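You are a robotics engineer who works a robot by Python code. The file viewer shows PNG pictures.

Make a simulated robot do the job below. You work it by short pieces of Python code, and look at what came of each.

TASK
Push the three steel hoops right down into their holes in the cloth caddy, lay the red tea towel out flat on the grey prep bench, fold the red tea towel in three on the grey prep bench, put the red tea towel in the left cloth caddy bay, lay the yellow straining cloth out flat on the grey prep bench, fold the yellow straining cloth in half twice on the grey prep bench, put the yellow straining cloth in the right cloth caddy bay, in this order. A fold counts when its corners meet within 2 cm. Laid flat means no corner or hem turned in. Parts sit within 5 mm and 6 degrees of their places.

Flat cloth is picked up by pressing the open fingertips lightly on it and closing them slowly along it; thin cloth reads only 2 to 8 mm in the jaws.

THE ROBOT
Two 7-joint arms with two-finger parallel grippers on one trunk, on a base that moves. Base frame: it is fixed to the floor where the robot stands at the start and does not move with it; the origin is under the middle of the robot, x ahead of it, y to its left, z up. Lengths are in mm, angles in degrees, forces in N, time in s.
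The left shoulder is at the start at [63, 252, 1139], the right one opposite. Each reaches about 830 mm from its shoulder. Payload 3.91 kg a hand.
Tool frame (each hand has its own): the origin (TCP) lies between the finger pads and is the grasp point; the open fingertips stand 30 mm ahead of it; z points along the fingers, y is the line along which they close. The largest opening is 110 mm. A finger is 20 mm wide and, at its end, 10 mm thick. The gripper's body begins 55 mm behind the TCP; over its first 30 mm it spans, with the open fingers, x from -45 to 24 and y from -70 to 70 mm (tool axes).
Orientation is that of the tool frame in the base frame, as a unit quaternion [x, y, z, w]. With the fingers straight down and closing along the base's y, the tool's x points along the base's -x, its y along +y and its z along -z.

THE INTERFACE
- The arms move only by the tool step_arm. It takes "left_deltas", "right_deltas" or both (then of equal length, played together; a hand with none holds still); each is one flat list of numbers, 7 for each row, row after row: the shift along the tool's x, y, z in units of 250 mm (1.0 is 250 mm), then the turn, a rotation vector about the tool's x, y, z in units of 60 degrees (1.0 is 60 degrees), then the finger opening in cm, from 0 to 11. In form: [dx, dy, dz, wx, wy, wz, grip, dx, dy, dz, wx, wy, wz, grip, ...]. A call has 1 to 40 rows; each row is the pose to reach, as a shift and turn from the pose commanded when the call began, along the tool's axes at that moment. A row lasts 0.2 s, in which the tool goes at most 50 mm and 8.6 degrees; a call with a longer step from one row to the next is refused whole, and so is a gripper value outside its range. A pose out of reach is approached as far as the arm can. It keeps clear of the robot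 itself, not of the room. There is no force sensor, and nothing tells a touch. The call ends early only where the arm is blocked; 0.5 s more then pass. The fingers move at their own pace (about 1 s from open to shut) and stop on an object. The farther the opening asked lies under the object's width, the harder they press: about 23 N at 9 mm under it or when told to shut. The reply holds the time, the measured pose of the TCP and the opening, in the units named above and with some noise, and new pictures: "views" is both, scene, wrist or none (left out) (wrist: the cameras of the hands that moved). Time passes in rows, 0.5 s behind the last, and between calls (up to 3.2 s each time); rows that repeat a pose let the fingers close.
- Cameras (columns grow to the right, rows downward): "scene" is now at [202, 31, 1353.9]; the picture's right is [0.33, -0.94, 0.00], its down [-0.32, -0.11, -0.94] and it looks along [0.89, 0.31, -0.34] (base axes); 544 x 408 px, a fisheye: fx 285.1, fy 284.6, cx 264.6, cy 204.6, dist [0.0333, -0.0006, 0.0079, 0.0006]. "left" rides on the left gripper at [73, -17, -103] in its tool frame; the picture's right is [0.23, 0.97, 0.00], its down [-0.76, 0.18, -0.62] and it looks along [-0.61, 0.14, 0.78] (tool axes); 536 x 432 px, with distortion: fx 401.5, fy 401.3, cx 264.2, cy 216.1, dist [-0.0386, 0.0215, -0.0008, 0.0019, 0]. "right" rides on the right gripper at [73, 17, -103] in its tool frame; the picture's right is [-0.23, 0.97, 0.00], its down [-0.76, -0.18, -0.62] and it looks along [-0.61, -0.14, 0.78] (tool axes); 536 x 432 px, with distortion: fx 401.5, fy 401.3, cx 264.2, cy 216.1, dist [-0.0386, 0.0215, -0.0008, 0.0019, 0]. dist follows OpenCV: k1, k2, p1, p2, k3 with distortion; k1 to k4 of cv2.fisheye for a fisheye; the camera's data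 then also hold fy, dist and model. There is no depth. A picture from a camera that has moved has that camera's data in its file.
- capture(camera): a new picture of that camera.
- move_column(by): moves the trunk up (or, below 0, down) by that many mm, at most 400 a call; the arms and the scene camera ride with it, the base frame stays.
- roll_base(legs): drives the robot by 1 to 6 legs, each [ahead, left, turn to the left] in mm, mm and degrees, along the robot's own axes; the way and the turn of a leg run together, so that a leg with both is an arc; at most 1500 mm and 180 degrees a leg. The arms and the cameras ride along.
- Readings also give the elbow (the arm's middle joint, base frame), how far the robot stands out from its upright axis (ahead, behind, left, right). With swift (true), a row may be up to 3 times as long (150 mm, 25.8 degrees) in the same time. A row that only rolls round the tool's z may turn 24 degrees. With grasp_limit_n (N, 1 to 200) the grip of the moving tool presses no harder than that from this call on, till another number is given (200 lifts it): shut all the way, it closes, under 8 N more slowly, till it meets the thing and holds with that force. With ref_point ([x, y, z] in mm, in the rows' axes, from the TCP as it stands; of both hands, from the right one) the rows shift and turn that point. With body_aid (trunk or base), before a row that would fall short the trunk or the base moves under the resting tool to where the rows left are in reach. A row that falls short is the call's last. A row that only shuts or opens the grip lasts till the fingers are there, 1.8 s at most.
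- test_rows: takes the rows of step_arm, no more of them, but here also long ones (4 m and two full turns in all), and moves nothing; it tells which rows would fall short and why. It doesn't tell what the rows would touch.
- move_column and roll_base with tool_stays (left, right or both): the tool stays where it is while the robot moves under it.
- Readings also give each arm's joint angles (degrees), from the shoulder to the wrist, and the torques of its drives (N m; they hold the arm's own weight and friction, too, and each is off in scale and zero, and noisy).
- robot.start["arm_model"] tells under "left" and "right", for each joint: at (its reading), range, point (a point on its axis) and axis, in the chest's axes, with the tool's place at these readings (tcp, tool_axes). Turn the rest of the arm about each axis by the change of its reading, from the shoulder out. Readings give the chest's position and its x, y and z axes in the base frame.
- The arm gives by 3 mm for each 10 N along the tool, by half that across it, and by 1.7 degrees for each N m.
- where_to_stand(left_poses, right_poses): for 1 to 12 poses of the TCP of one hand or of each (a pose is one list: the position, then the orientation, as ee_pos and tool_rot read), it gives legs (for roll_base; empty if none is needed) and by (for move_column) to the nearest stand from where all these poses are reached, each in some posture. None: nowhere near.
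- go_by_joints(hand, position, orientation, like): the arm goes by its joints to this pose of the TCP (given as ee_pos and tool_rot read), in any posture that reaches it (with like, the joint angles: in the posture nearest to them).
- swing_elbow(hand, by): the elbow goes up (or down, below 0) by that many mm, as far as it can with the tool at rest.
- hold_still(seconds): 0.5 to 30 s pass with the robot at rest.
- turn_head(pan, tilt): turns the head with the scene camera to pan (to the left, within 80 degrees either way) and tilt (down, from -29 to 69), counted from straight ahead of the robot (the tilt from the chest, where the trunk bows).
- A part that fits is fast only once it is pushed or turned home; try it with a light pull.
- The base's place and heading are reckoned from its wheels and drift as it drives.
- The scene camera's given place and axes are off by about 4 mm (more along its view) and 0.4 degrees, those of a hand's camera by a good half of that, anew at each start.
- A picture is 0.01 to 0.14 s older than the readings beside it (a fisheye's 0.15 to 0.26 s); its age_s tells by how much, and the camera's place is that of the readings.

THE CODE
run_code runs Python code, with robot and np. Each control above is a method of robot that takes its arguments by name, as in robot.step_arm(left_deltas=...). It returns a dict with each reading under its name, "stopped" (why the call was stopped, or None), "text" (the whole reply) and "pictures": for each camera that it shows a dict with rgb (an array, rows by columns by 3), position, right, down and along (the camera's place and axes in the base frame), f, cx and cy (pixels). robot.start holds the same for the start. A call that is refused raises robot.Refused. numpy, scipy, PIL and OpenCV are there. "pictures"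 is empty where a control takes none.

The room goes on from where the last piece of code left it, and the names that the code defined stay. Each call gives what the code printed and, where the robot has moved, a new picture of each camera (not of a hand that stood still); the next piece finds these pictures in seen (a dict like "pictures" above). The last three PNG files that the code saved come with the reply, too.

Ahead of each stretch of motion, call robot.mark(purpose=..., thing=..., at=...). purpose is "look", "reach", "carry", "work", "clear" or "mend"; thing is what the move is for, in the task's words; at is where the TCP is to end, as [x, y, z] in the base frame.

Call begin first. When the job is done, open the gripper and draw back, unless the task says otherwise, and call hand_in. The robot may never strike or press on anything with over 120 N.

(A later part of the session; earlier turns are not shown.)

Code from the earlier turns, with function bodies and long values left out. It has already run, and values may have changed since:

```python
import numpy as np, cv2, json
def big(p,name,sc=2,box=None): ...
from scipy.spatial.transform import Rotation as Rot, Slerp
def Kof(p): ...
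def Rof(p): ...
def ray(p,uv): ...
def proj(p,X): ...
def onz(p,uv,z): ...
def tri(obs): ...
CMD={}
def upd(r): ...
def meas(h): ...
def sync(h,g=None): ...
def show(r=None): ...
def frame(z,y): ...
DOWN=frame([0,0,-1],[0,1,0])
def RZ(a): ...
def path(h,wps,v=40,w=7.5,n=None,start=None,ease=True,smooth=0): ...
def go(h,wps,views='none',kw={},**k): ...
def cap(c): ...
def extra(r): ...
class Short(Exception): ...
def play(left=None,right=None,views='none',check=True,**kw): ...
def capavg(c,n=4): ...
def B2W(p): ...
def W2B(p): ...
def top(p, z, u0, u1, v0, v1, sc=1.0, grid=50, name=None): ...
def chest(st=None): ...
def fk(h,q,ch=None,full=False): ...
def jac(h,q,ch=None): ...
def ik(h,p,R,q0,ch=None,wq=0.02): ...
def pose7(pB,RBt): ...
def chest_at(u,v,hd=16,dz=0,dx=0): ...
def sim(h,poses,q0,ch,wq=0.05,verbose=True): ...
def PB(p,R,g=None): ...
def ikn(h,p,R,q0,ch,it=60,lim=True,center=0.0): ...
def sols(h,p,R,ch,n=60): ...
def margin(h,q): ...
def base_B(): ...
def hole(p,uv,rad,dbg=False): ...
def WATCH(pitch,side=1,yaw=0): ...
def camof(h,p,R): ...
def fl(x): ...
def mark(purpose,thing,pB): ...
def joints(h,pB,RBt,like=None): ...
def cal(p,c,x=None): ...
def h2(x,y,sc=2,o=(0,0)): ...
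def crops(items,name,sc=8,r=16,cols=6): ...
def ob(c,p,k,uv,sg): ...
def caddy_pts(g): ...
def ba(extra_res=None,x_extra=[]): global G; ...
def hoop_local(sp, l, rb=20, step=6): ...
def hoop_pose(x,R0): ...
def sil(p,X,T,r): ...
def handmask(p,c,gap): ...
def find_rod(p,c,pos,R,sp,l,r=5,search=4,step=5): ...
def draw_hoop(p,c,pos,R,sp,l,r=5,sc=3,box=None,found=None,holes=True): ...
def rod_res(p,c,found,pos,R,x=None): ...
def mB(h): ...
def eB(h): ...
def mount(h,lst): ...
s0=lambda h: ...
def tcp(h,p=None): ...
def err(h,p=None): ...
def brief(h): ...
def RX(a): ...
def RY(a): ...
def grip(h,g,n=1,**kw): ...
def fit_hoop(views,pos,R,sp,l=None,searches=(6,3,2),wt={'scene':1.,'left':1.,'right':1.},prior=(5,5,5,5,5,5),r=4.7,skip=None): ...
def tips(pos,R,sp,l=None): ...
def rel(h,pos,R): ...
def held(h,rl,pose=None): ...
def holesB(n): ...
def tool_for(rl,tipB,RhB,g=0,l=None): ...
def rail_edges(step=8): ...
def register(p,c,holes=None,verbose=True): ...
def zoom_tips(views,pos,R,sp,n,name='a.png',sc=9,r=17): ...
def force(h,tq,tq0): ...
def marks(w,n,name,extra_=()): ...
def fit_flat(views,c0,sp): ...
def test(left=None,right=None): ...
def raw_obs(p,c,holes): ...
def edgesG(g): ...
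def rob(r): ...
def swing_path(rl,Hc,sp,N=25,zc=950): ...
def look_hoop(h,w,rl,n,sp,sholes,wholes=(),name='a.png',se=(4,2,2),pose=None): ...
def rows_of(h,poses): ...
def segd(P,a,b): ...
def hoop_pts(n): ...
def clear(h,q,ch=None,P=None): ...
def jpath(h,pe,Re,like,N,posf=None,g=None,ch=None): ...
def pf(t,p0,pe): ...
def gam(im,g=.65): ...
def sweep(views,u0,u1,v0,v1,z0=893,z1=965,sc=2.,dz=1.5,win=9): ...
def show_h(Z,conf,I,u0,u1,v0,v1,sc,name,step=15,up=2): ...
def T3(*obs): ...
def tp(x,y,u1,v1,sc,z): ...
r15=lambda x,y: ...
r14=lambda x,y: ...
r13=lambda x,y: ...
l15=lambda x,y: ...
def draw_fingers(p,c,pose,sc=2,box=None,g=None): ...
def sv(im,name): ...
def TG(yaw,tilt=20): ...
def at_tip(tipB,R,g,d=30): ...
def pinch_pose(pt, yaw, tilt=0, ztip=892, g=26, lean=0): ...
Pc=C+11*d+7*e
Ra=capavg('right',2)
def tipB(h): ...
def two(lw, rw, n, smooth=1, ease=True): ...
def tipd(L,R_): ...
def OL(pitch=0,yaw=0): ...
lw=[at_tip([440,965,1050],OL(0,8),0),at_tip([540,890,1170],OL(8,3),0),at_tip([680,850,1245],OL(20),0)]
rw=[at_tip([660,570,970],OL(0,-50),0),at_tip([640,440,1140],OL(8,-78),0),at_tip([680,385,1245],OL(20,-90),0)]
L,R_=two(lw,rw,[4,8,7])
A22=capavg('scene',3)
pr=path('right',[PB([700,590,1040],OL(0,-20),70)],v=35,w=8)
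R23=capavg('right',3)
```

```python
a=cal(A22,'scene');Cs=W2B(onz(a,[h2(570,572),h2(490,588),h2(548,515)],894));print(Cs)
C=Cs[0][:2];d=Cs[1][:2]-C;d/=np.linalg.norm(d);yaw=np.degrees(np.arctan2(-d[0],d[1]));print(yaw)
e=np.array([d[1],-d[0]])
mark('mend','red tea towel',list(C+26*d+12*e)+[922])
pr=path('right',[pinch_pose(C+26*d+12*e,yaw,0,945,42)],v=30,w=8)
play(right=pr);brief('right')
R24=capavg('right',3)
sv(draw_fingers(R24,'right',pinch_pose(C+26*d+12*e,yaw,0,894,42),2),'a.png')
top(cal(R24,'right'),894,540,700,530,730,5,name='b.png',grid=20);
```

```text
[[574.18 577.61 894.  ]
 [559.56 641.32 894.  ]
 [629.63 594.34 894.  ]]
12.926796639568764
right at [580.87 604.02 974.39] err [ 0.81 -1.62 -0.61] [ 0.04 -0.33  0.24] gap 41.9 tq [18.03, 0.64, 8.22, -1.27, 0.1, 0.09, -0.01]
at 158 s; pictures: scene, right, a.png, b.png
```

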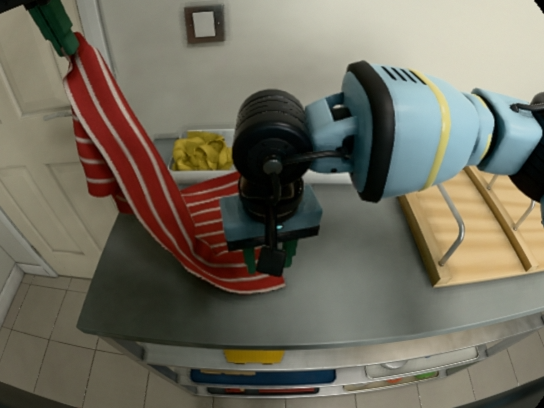

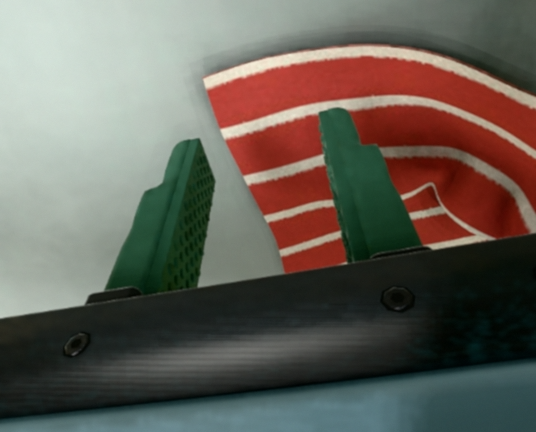

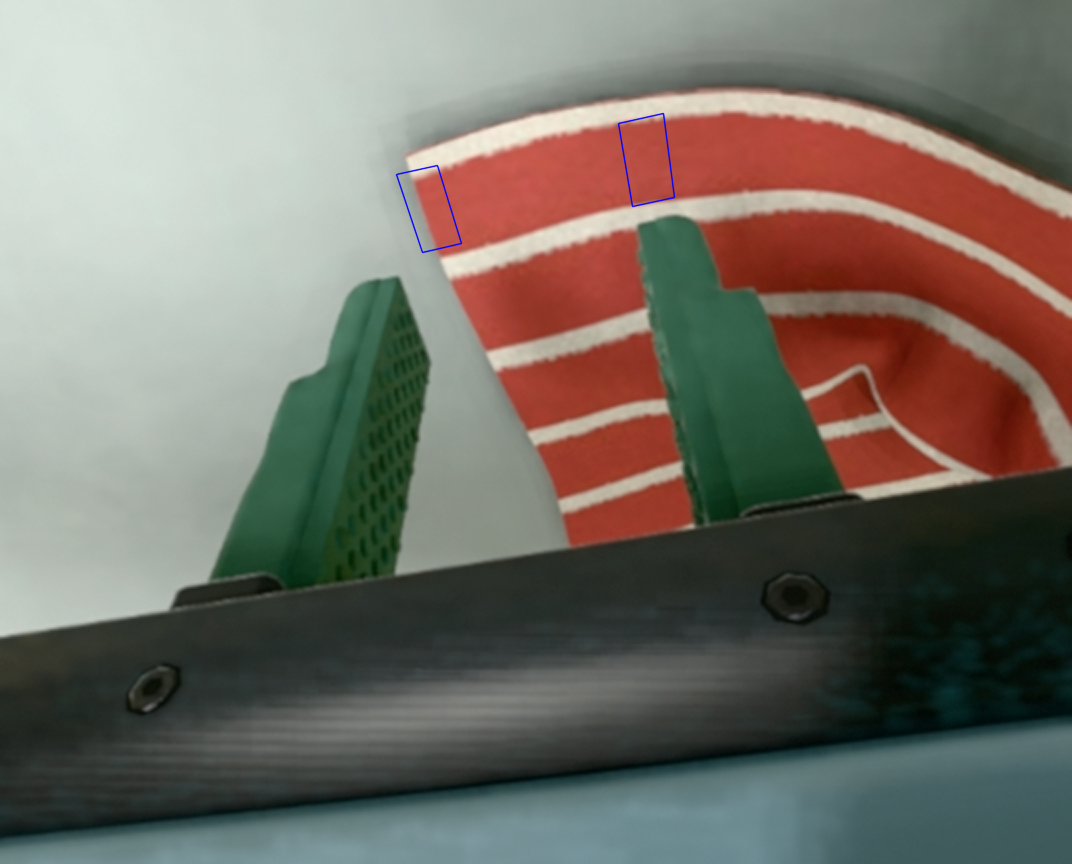

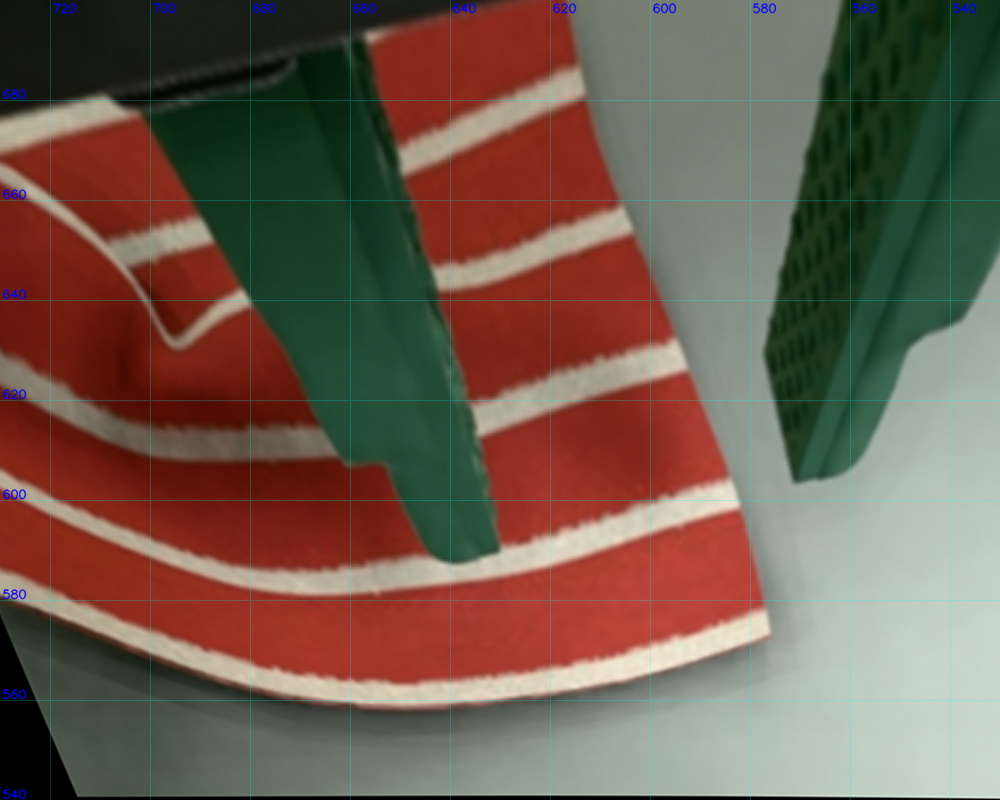

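```python
C=np.array([573,576.5]);yaw=14;d=np.array([-np.sin(np.radians(yaw)),np.cos(np.radians(yaw))]);e=np.array([d[1],-d[0]])
Pc=C+28*d+9*e
play(right=[pinch_pose(Pc,yaw,0,z,42) for z in(930,912,900,894,891)]);brief('right')
Ra=capavg('right',2)
play(right=[pinch_pose(Pc,yaw,0,891,g) for g in(37,32,27,22,17,12,7,3,0,0)]);brief('right')
Rb=capavg('right',2)
def pair(*ps,box=(110,0,430,280),sc=2): sv(np.hstack([cv2.resize(x['rgb'][box[1]:box[3],box[0]:box[2]],None,fx=sc,fy=sc,interpolation=cv2.INTER_CUBIC) for x in ps]),'a.png')
pair(Ra,Rb)
```

```text
right at [576.88 603.03 922.54] err [ 1.92 -2.82  1.54] [ 0.   -0.36  0.12] gap 41.9 tq [16.87, 0.2, 6.74, -0.87, 0.04, 0.0, 0.0]
right at [576.93 603.3  922.72] err [ 1.98 -2.54  1.72] [-0.14 -0.35  0.3 ] gap 2.0 tq [17.78, 0.44, 7.0, -0.56, 0.02, -0.04, -0.01]
at 164 s; pictures: scene, right, a.png
```

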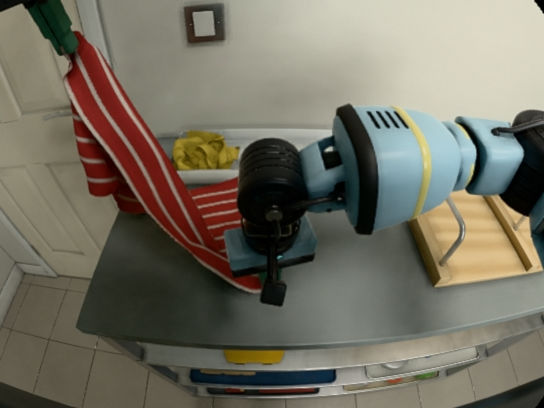

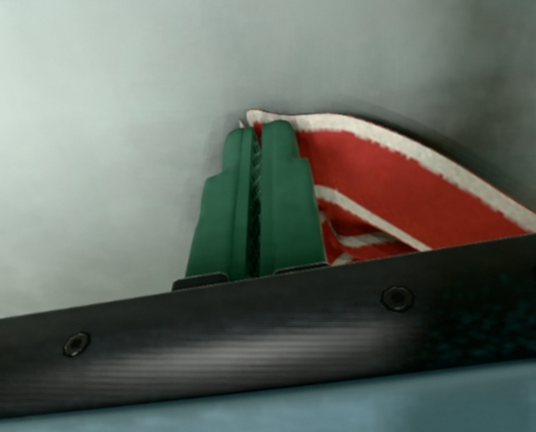

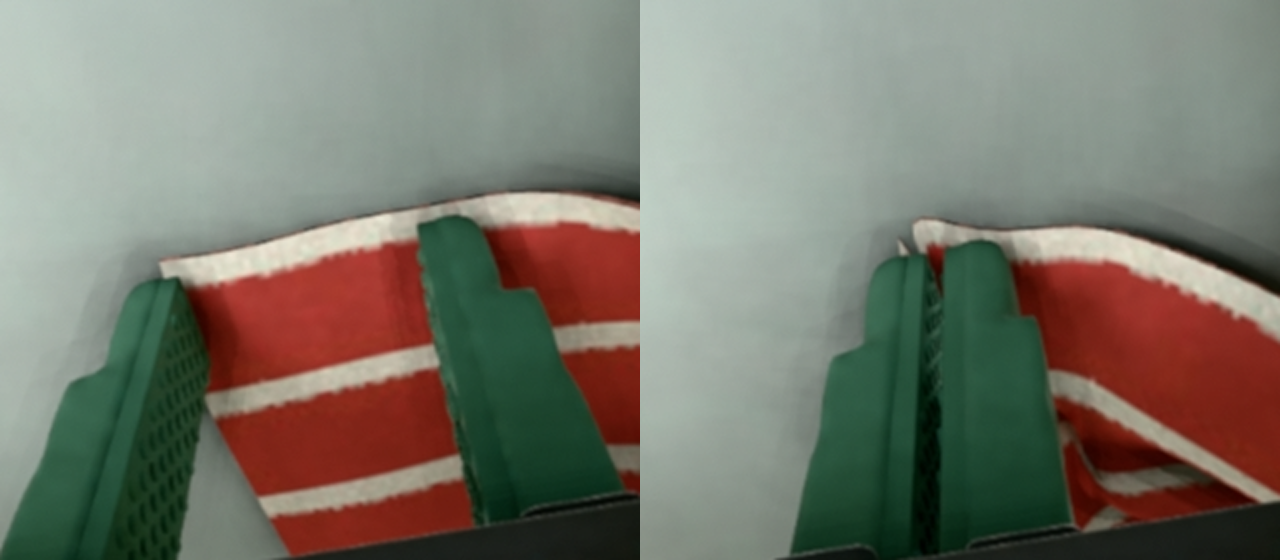

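```python
CMD['right'][0]=CMD['right'][0]+B2W([1.7,-2.4,0])
mark('work','red tea towel',[750,560,1230])
pr=path('right',[at_tip([590,603,950],OL(0,12),0),at_tip([680,590,1080],OL(8,6),0),at_tip([760,570,1205],OL(20,0),0)],v=28,smooth=1)
pl=path('left',[at_tip([730,860,1235],OL(20,0),0)],n=len(pr))
play(left=pl,right=pr);brief('right');brief('left')
A25=capavg('scene',3);big(A25,'a.png',2)
```

```text
right at [ 747.32  570.83 1233.49] err [-2.42  0.83  0.3 ] [ 0.09 -0.17  0.23] gap 2.0 tq [20.89, 2.95, 6.05, -2.51, -0.39, -0.28, 0.08]
left at [ 722.03  859.91 1261.99] err [ 2.29 -0.09 -1.2 ] [-0.27 -0.11  0.22] gap 1.8 tq [24.35, -3.44, 5.46, -0.84, -0.41, 0.5, 0.06]
at 169 s; pictures: scene, right, left, a.png
```

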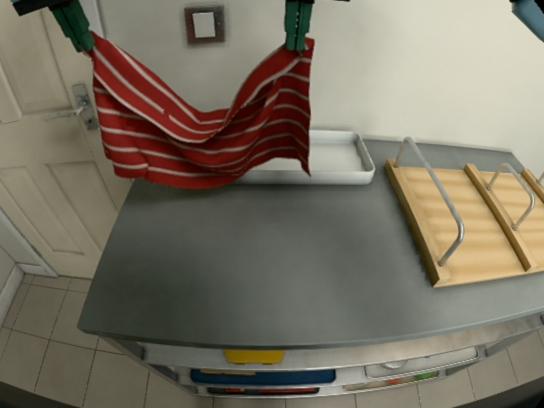

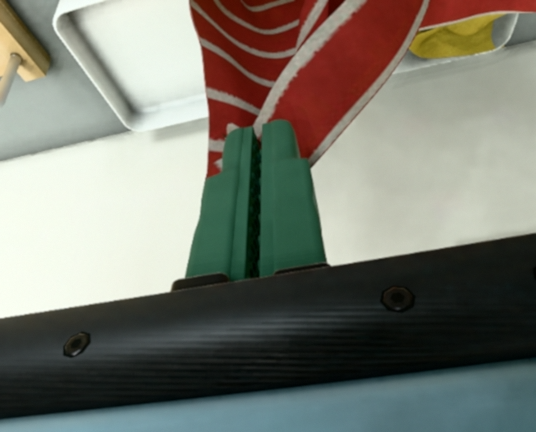

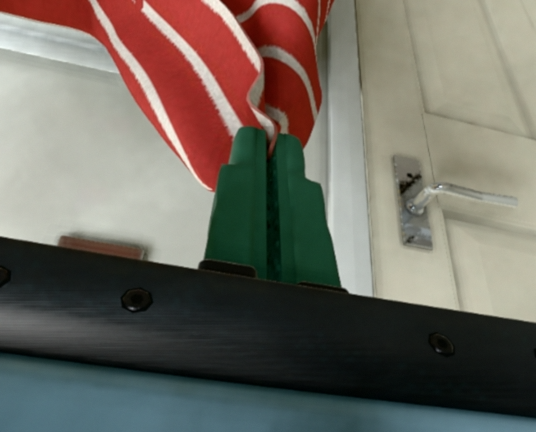

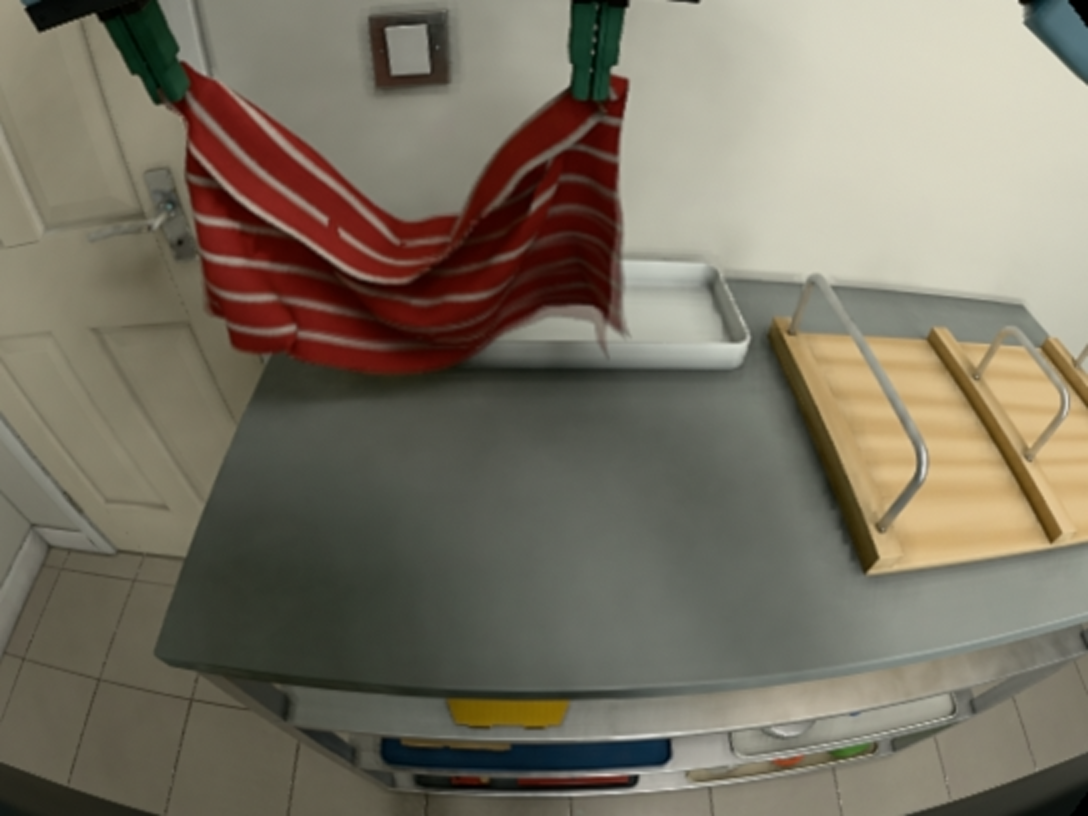

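```python
def onu(p,uv,u):
    d=W2B(np.atleast_2d(ray(p,uv)));o=W2B(p['position']);return o+d*((u-o[0])/d[:,0])[:,None]
A25=capavg('scene',2);a=cal(A25,'scene')
X=onu(a,[h2(*x) for x in[(178,108),(192,150),(235,192),(290,232),(345,270),(385,283),(420,275),(455,238),(500,195),(545,155),(597,118),(597,102)]],735);print(X,np.linalg.norm(np.diff(X,axis=0),axis=1).sum())
mark('work','red tea towel',[740,405,1225])
L,R_=two([at_tip([735,825,1200],OL(18,0),0)],[at_tip([735,415,1200],OL(18,0),0)],[7]);print(tipd(L,R_))
play(left=L,right=R_);brief('right');brief('left')
A26=capavg('scene',2);big(A26,'a.png',2)
```

```text
[[ 735.    860.23 1223.34]
 [ 735.    858.46 1189.61]
 [ 735.    832.23 1151.09]
 [ 735.    795.2  1112.61]
 [ 735.    757.03 1075.26]
 [ 735.    726.09 1061.53]
 [ 735.    696.73 1068.22]
 [ 735.    666.58 1100.67]
 [ 735.    632.13 1135.54]
 [ 735.    600.87 1166.17]
 [ 735.    567.1  1193.83]
 [ 735.    567.76 1205.02]] 443.0867135828741
[300. 311. 326. 342. 359. 376. 392. 403. 410.]
right at [ 725.54  416.04 1229.25] err [-0.19  1.04  0.71] [ 0.02 -0.29  0.21] gap 2.0 tq [19.08, -1.47, 6.78, -2.65, -0.23, -0.09, 0.07]
left at [ 727.44  825.22 1228.02] err [ 1.71  0.22 -0.51] [-0.2   0.06 -0.12] gap 1.8 tq [24.52, -2.83, 6.12, -1.2, -0.31, 0.49, 0.08]
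at 176 s; pictures: scene, right, left, a.png
```

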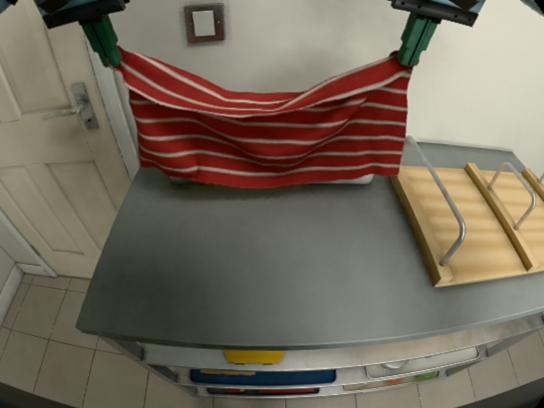

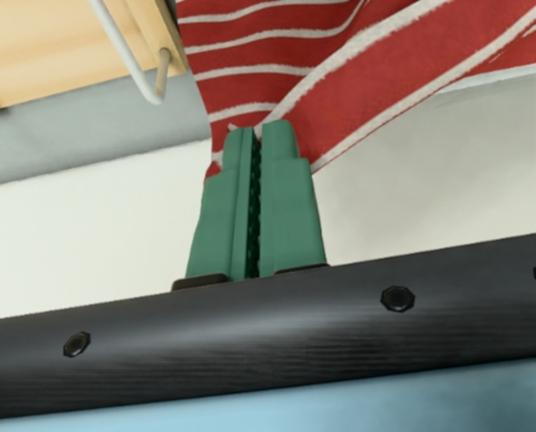

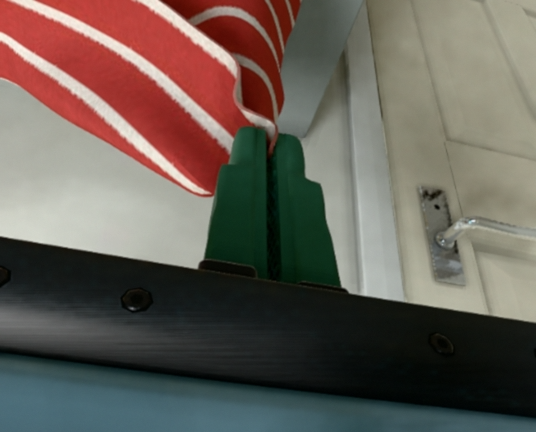

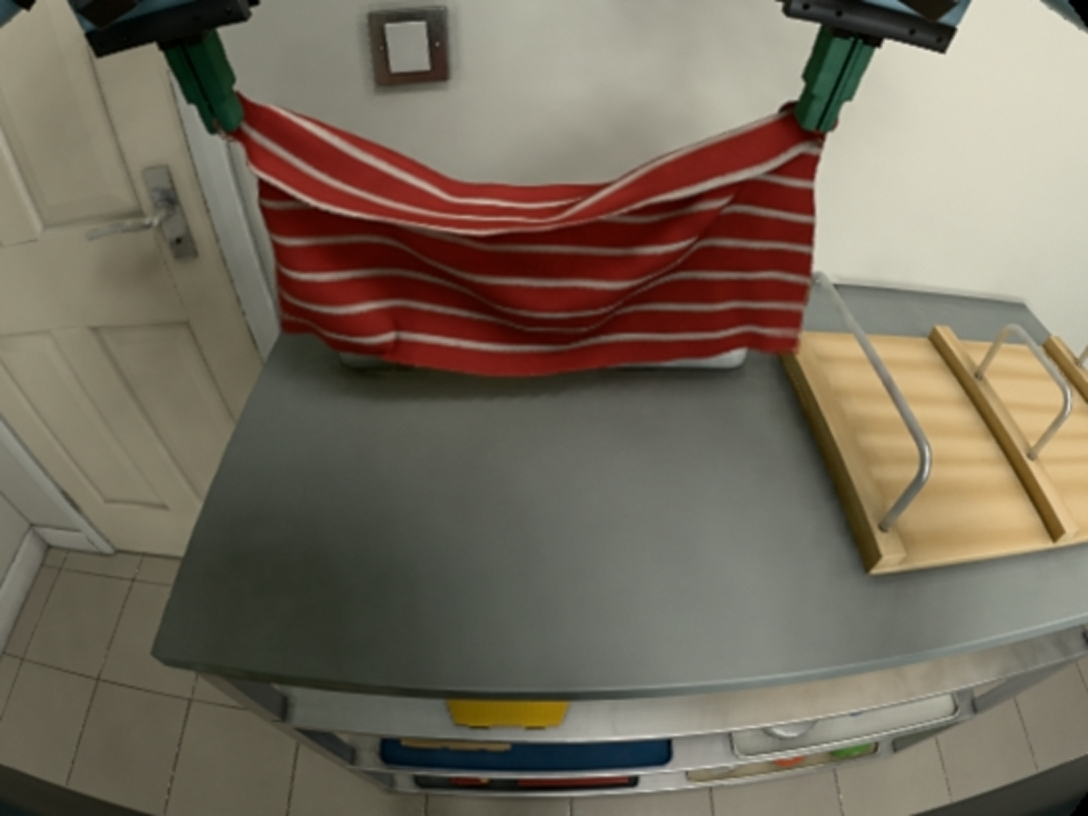

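```python
a=cal(A26,'scene')
print(onu(a,[h2(*x) for x in[(281,330),(400,365),(520,377),(660,362),(797,352),(500,233),(520,185)]],745))
L,R_=two([at_tip([765,832,1205],OL(22,0),0)],[at_tip([765,402,1205],OL(22,0),0)],[4]);print(tipd(L,R_))
play(left=L,right=R_);brief('right');brief('left')
A27=capavg('scene',2);big(A27,'a.png',2)
a=cal(A27,'scene')
```

```text
[[ 745.    834.77 1006.27]
 [ 745.    729.28  962.2 ]
 [ 745.    619.33  947.11]
 [ 745.    491.77  967.09]
 [ 745.    359.23  983.39]
 [ 745.    633.41 1096.03]
 [ 745.    618.12 1135.75]]
[412. 415. 420. 425. 428. 430.]
right at [ 753.38  403.61 1232.27] err [-0.38  1.61 -0.55] [ 0.14 -0.14  0.02] gap 2.0 tq [19.71, -1.18, 6.66, -2.12, -0.38, -0.27, 0.11]
left at [ 755.49  832.49 1232.52] err [ 1.73  0.49 -0.29] [ 0.06  0.07 -0.03] gap 1.8 tq [26.93, -1.94, 6.01, -1.08, -0.45, 0.41, 0.02]
at 180 s; pictures: scene, right, left, a.png
```

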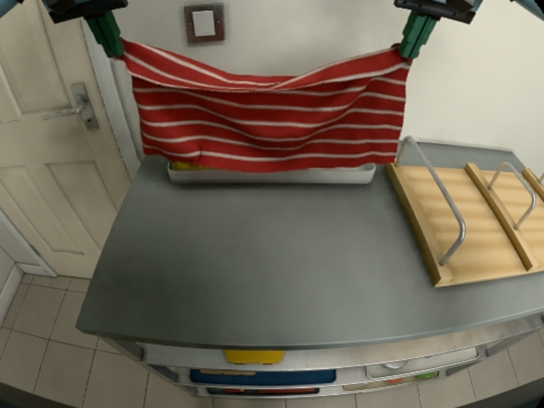

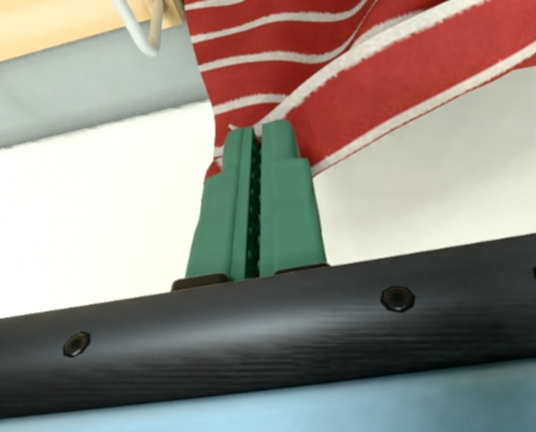

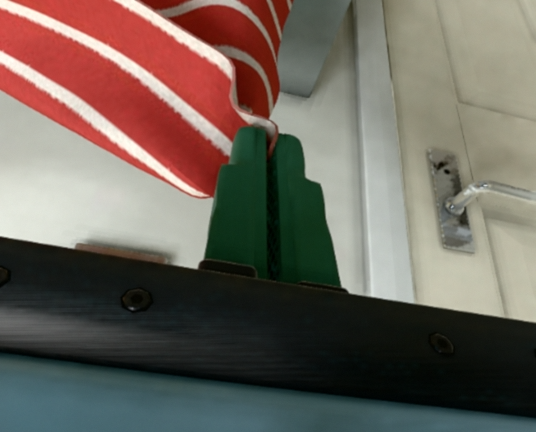

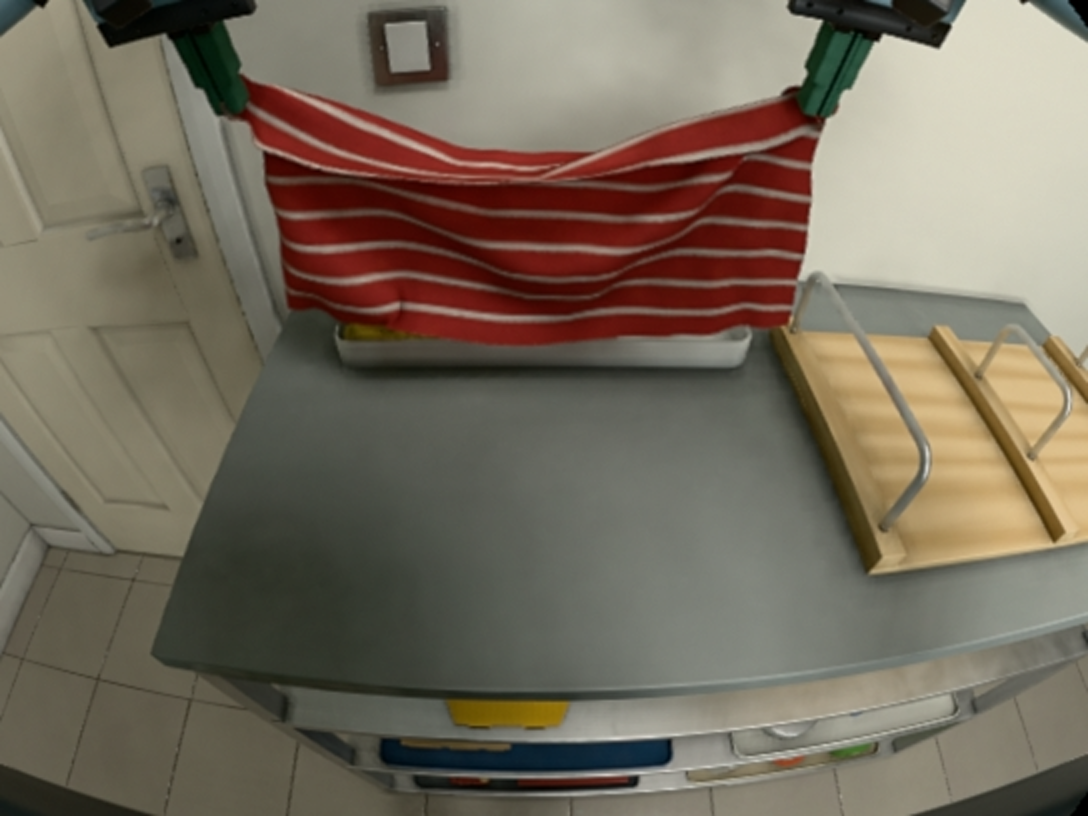

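```python
mark('work','red tea towel',[525,409,955])
pts=[(788,1165,24),(775,1135,22),(730,1090,16),(640,1010,6),(560,955,-6),(522,932,-12)]
L,R_=two([at_tip([u,848,z],OL(p,0),0) for u,z,p in pts],[at_tip([u,410,z],OL(p,0),0) for u,z,p in pts],[3,2,3,5,4,3]);print(tipd(L,R_))
play(left=L,right=R_);brief('right');brief('left')
A28=capavg('scene',3);top(cal(A28,'scene'),894,430,900,300,950,1.7,name='a.png')
pair(capavg('left',2),capavg('right',2),box=(0,0,536,300),sc=1.3) if False else None
big(capavg('left',2),'b.png',2,(0,0,536,300));big(capavg('right',2),'c.png',2,(0,0,536,300))
```

```text
[431. 433. 435. 437. 438. 438. 438. 438. 438. 438. 438. 438. 438. 438. 438. 438. 438. 438. 438. 438. 438. 438.]
right at [528.14 410.05 961.56] err [-0.09  0.05  0.22] [ 0.02 -0.19  0.38] gap 2.0 tq [15.69, -0.02, 7.32, -0.44, 0.35, 0.12, 0.04]
left at [528.35 849.56 959.6 ] err [ 0.11  1.56 -1.75] [0.1  0.31 0.13] gap 1.8 tq [19.24, -0.41, 6.65, -0.1, 0.33, -0.05, 0.02]
at 185 s; pictures: scene, right, left, a.png, b.png, c.png
```

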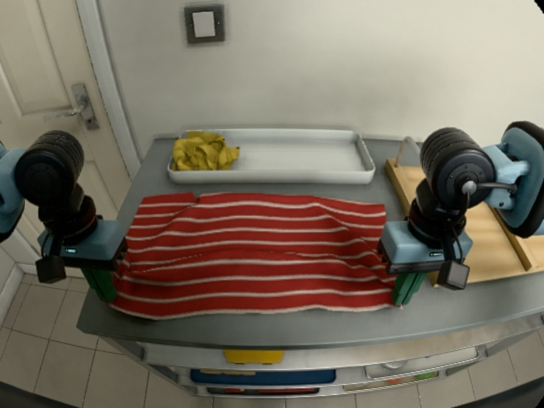

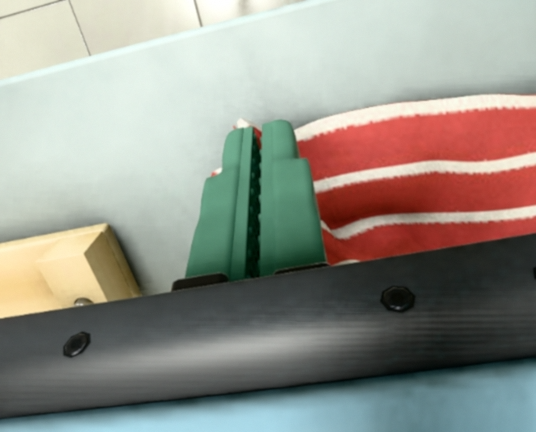

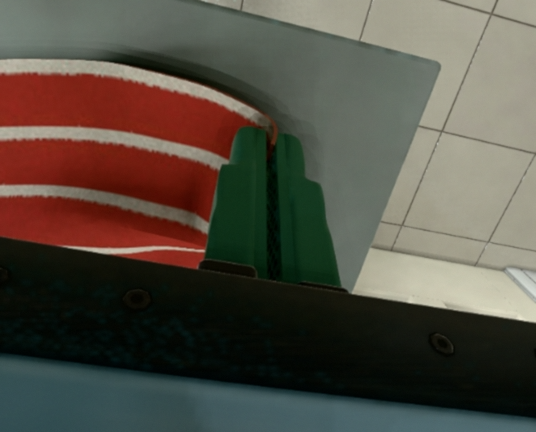

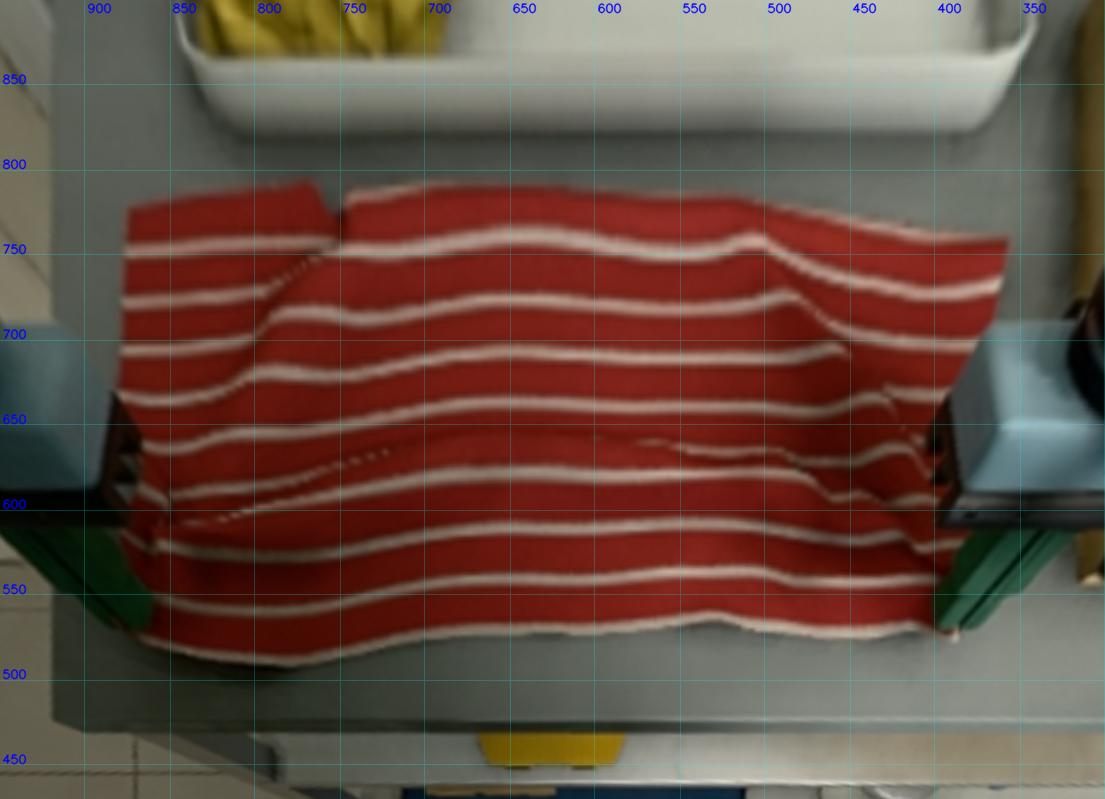

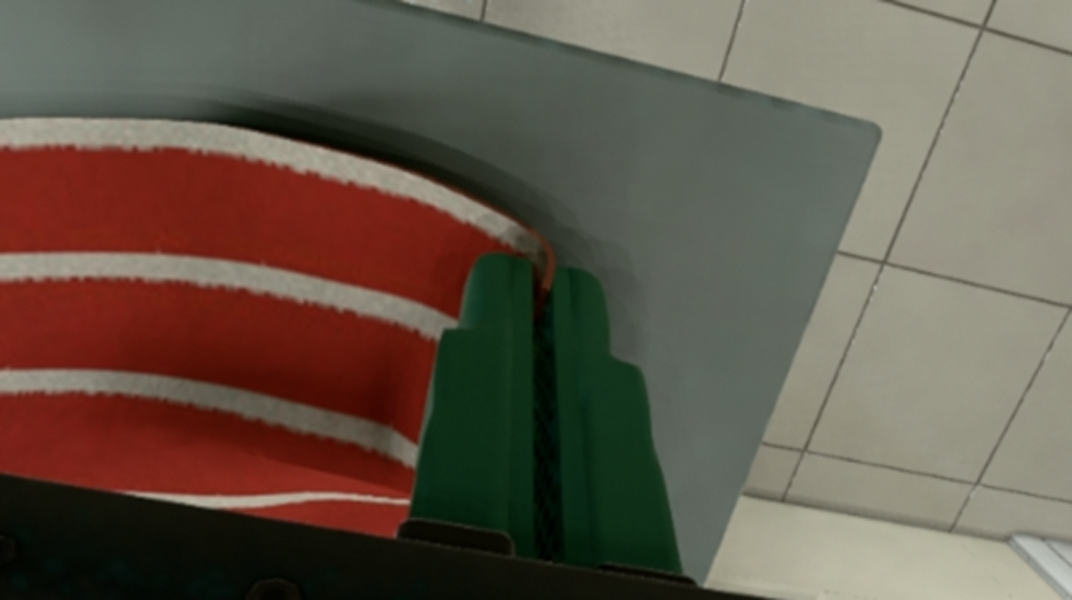

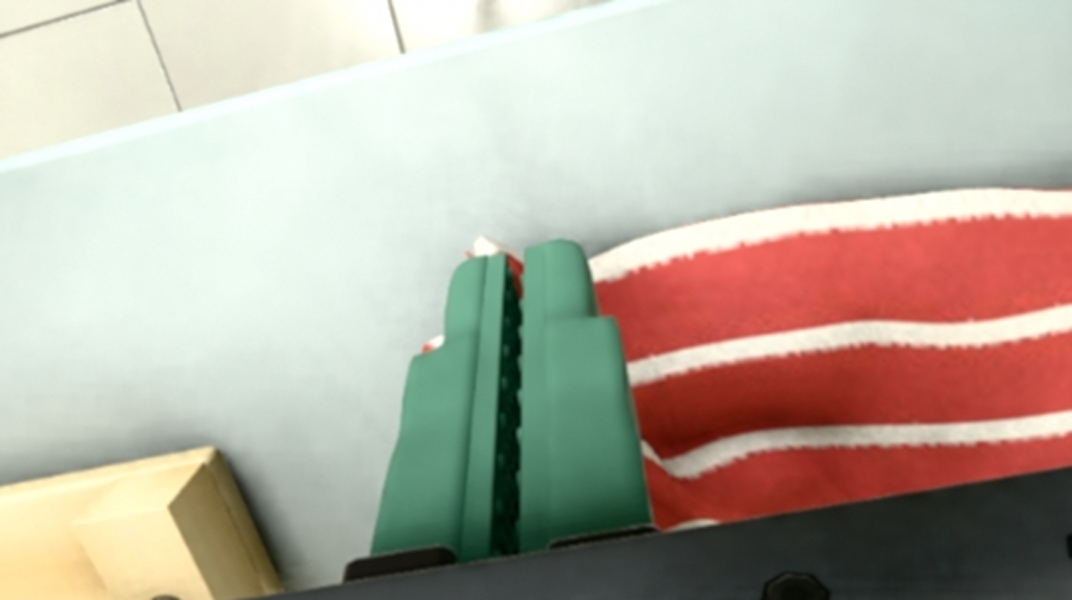

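```python
L,R_=two([at_tip([505,851,918],OL(-8,0),0),at_tip([496,852,904],OL(-2,0),0)],[at_tip([505,409,918],OL(-8,0),0),at_tip([496,408,904],OL(-2,0),0)],[2,2]);print(tipd(L,R_))
play(left=L,right=R_);brief('right');brief('left')
A28=capavg('scene',3);top(cal(A28,'scene'),894,430,900,300,950,1.7,name='a.png')
big(A28,'b.png',10,(160,175,240,235))
```

```text
[439. 440. 442. 443. 444. 444.]
right at [495.75 409.45 935.98] err [-1.3   1.45  2.  ] [-0.05 -0.14  0.07] gap 2.0 tq [13.86, -1.04, 6.2, 0.05, 0.18, 0.01, 0.0]
left at [497.3  851.78 934.08] err [ 0.25 -0.22  0.1 ] [0.12 0.22 0.32] gap 1.8 tq [16.3, -0.09, 5.52, 0.78, 0.25, 0.07, -0.03]
at 186 s; pictures: scene, right, left, a.png, b.png
```

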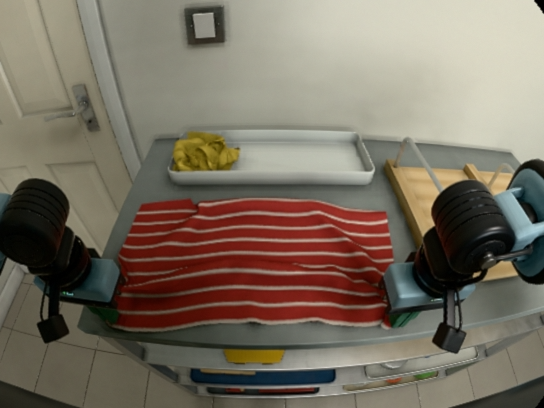

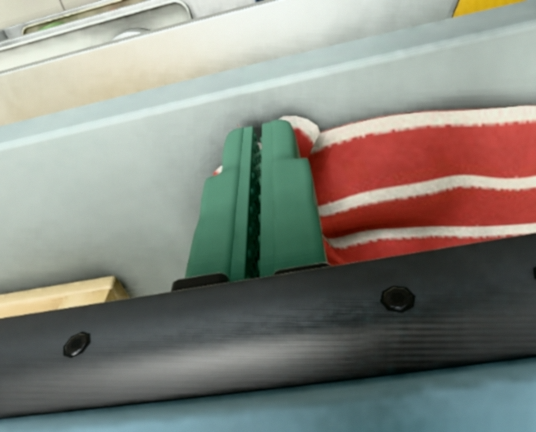

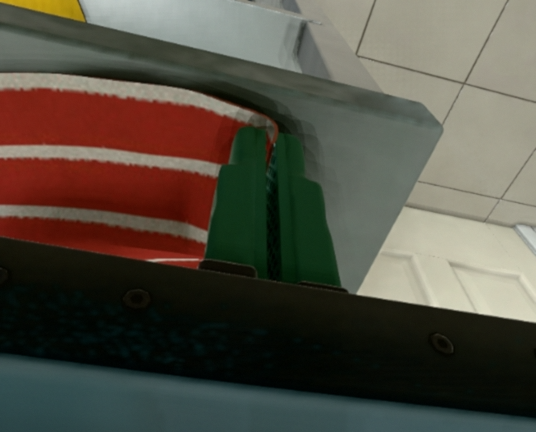

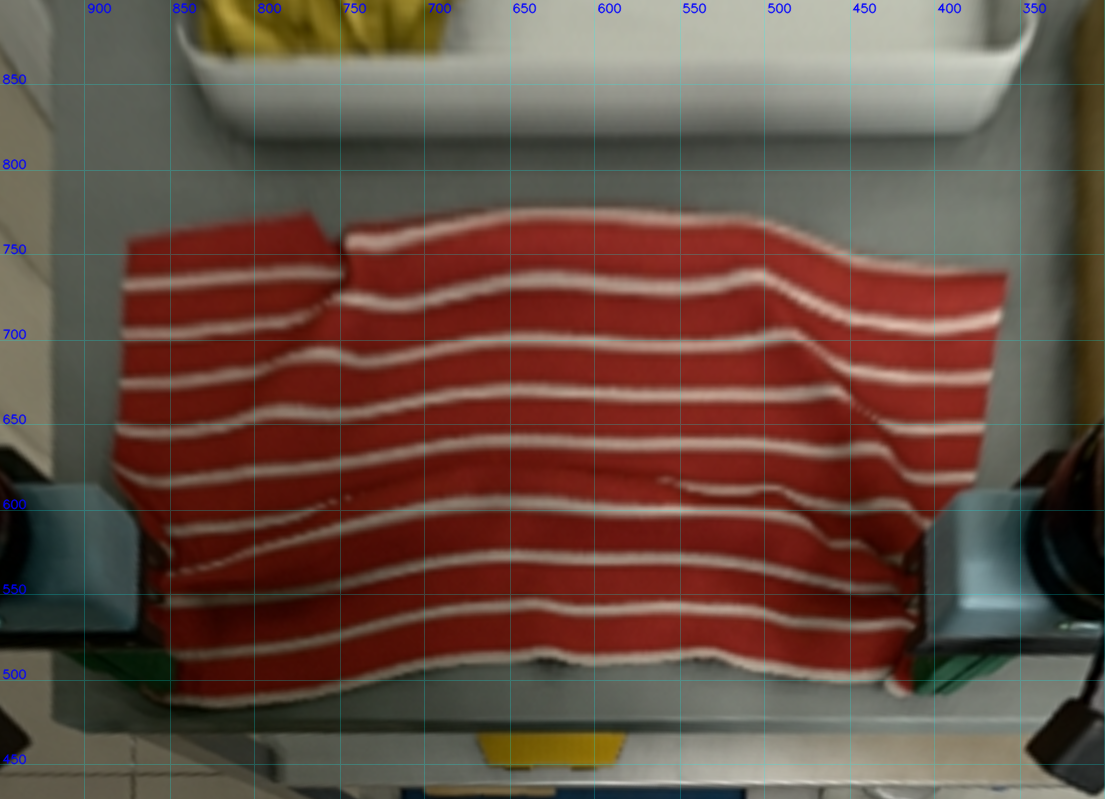

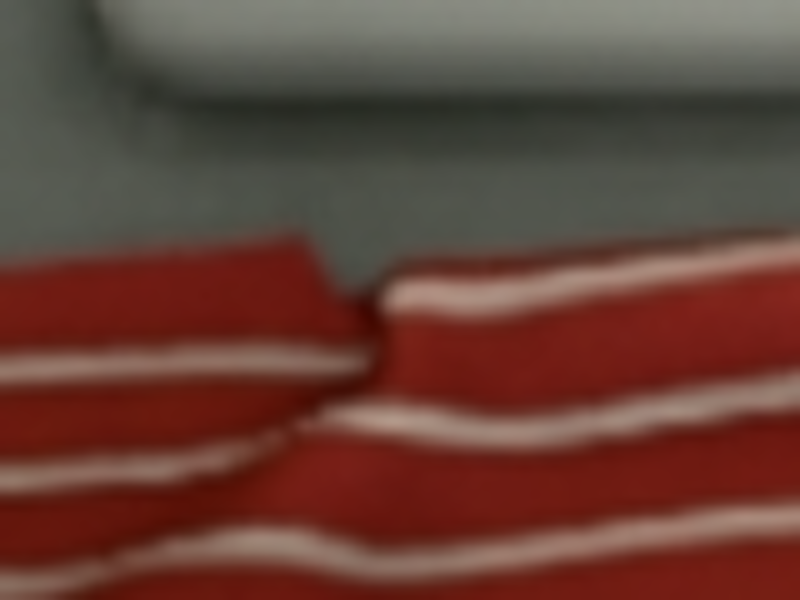

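```python
mark('clear','red tea towel',[497,375,960])
L=[at_tip([497,852+k,z],OL(0,0),g) for k,z,g in((0,897,0),(3,895,8),(8,894,18),(14,894,30),(19,897,40),(24,908,44),(27,930,46))]
R_=[at_tip([496,408-k,z],OL(0,0),g) for k,z,g in((0,897,0),(3,894,8),(9,893,20),(16,893,33),(23,895,46),(29,906,48),(30,930,48))]
play(left=L,right=R_)
A29=capavg('scene',2);top(cal(A29,'scene'),894,430,900,300,950,1.7,name='a.png')
big(capavg('left',2),'b.png',2,(0,0,536,300));big(capavg('right',2),'c.png',2,(0,0,536,300))
```

```text
at 189 s; pictures: scene, right, left, a.png, b.png, c.png
```

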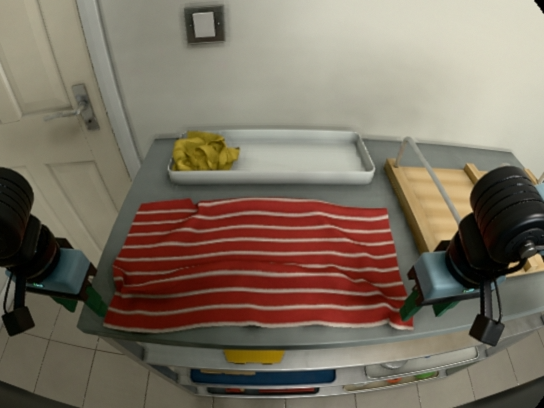

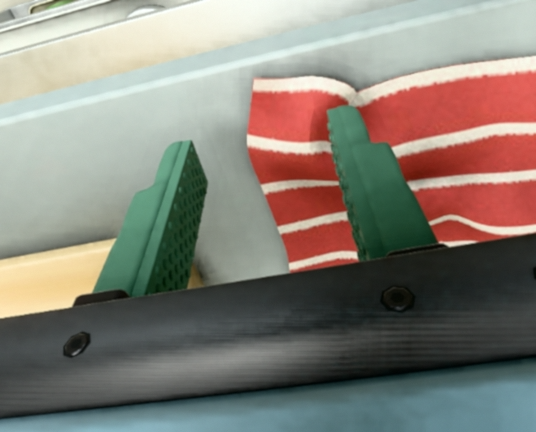

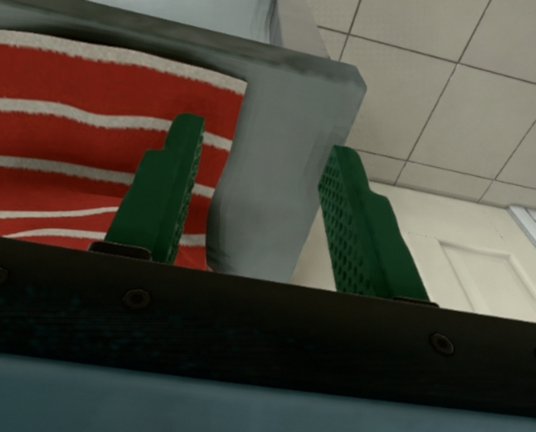

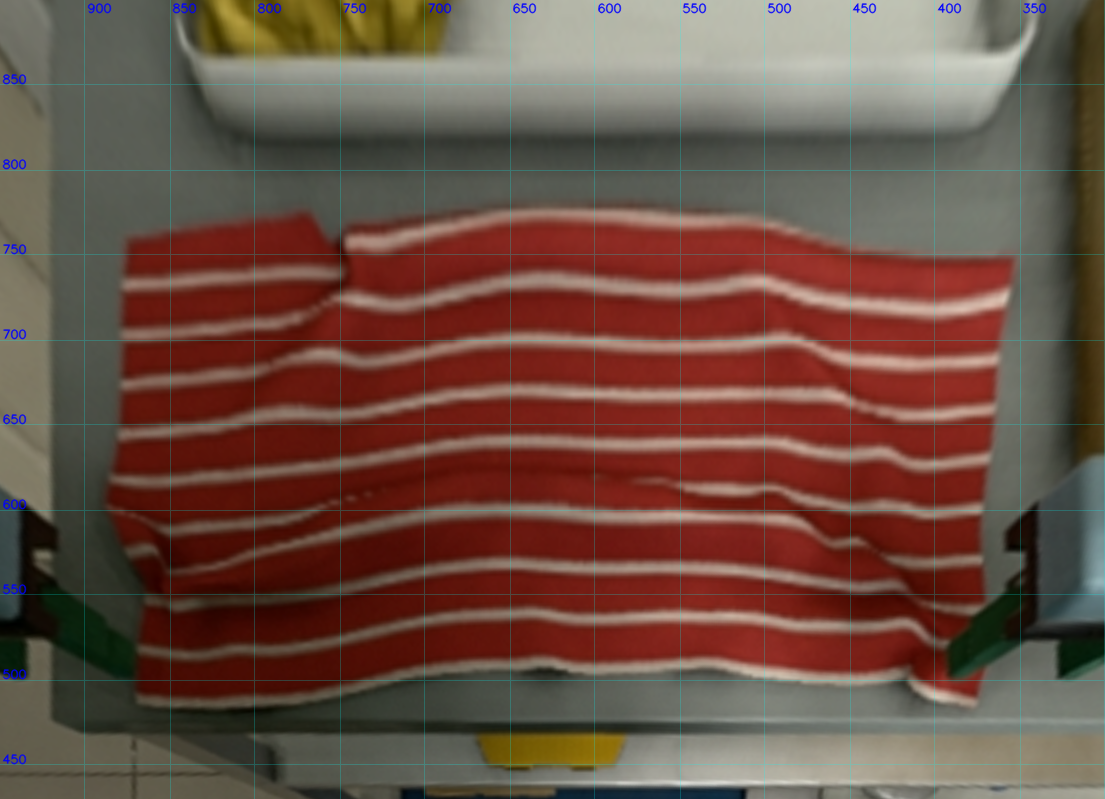

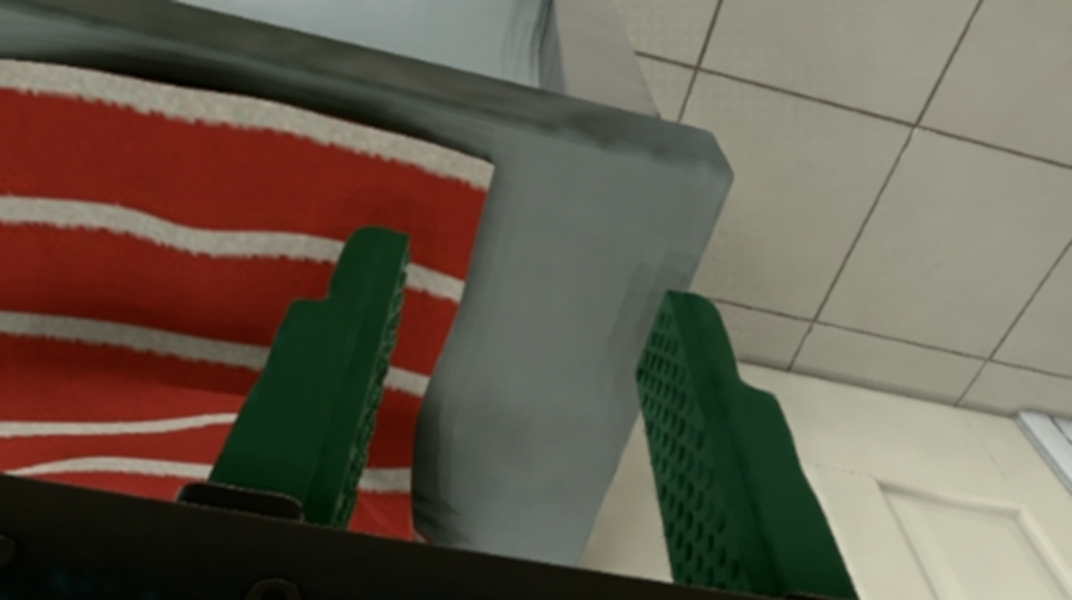

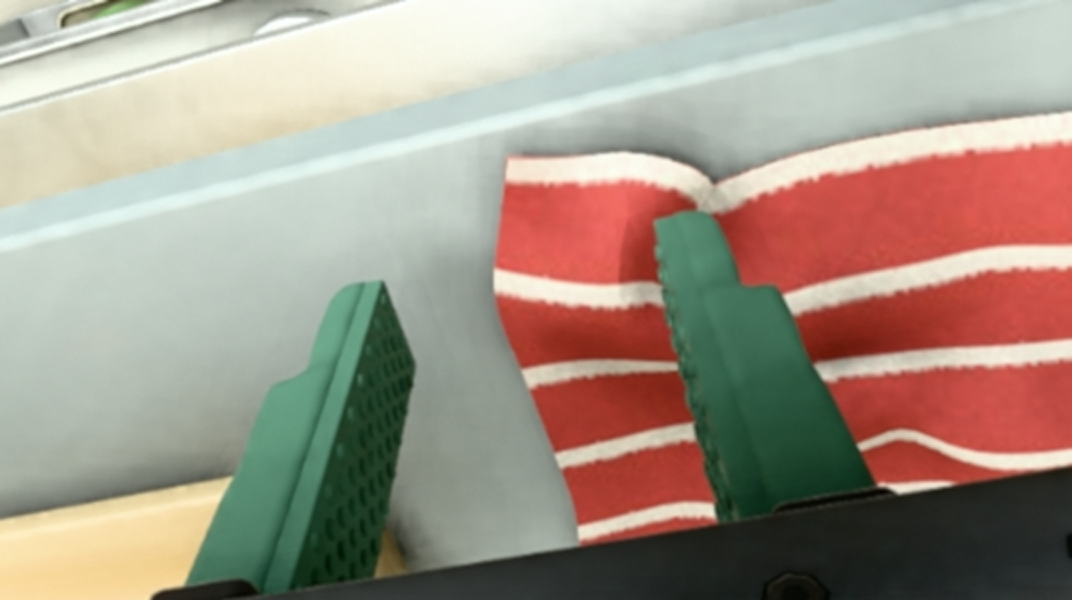

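```python
mark('reach','red tea towel',[715,385,990])
L,R_=two([at_tip([560,872,965],OL(0,0),46),at_tip([735,852,960],OL(0,3),50)],[at_tip([560,392,965],OL(0,0),48),at_tip([712,392,960],OL(0,0),50)],[3,5])
play(left=L,right=R_);brief('left');brief('right')
L30=capavg('left',3);R30=capavg('right',3)
big(L30,'a.png',2,(0,0,536,300));big(R30,'b.png',2,(0,0,536,300))
sv(np.hstack([top(cal(L30,'left'),894,680,830,720,900,3.6,grid=20),top(cal(R30,'right'),894,680,830,330,480,3.6,grid=20)]),'c.png')
```

```text
left at [739.27 853.57 988.33] err [ 4.27  1.57 -1.67] [-0.17  0.41 -0.12] gap 50.3 tq [27.43, -0.02, 7.25, 0.08, -0.01, 0.22, 0.1]
right at [710.95 395.67 990.37] err [-1.05  3.67  0.37] [ 0.04 -0.17  0.38] gap 48.7 tq [20.99, -0.34, 7.89, -0.91, -0.07, -0.07, 0.05]
at 191 s; pictures: scene, right, left, a.png, b.png, c.png
```

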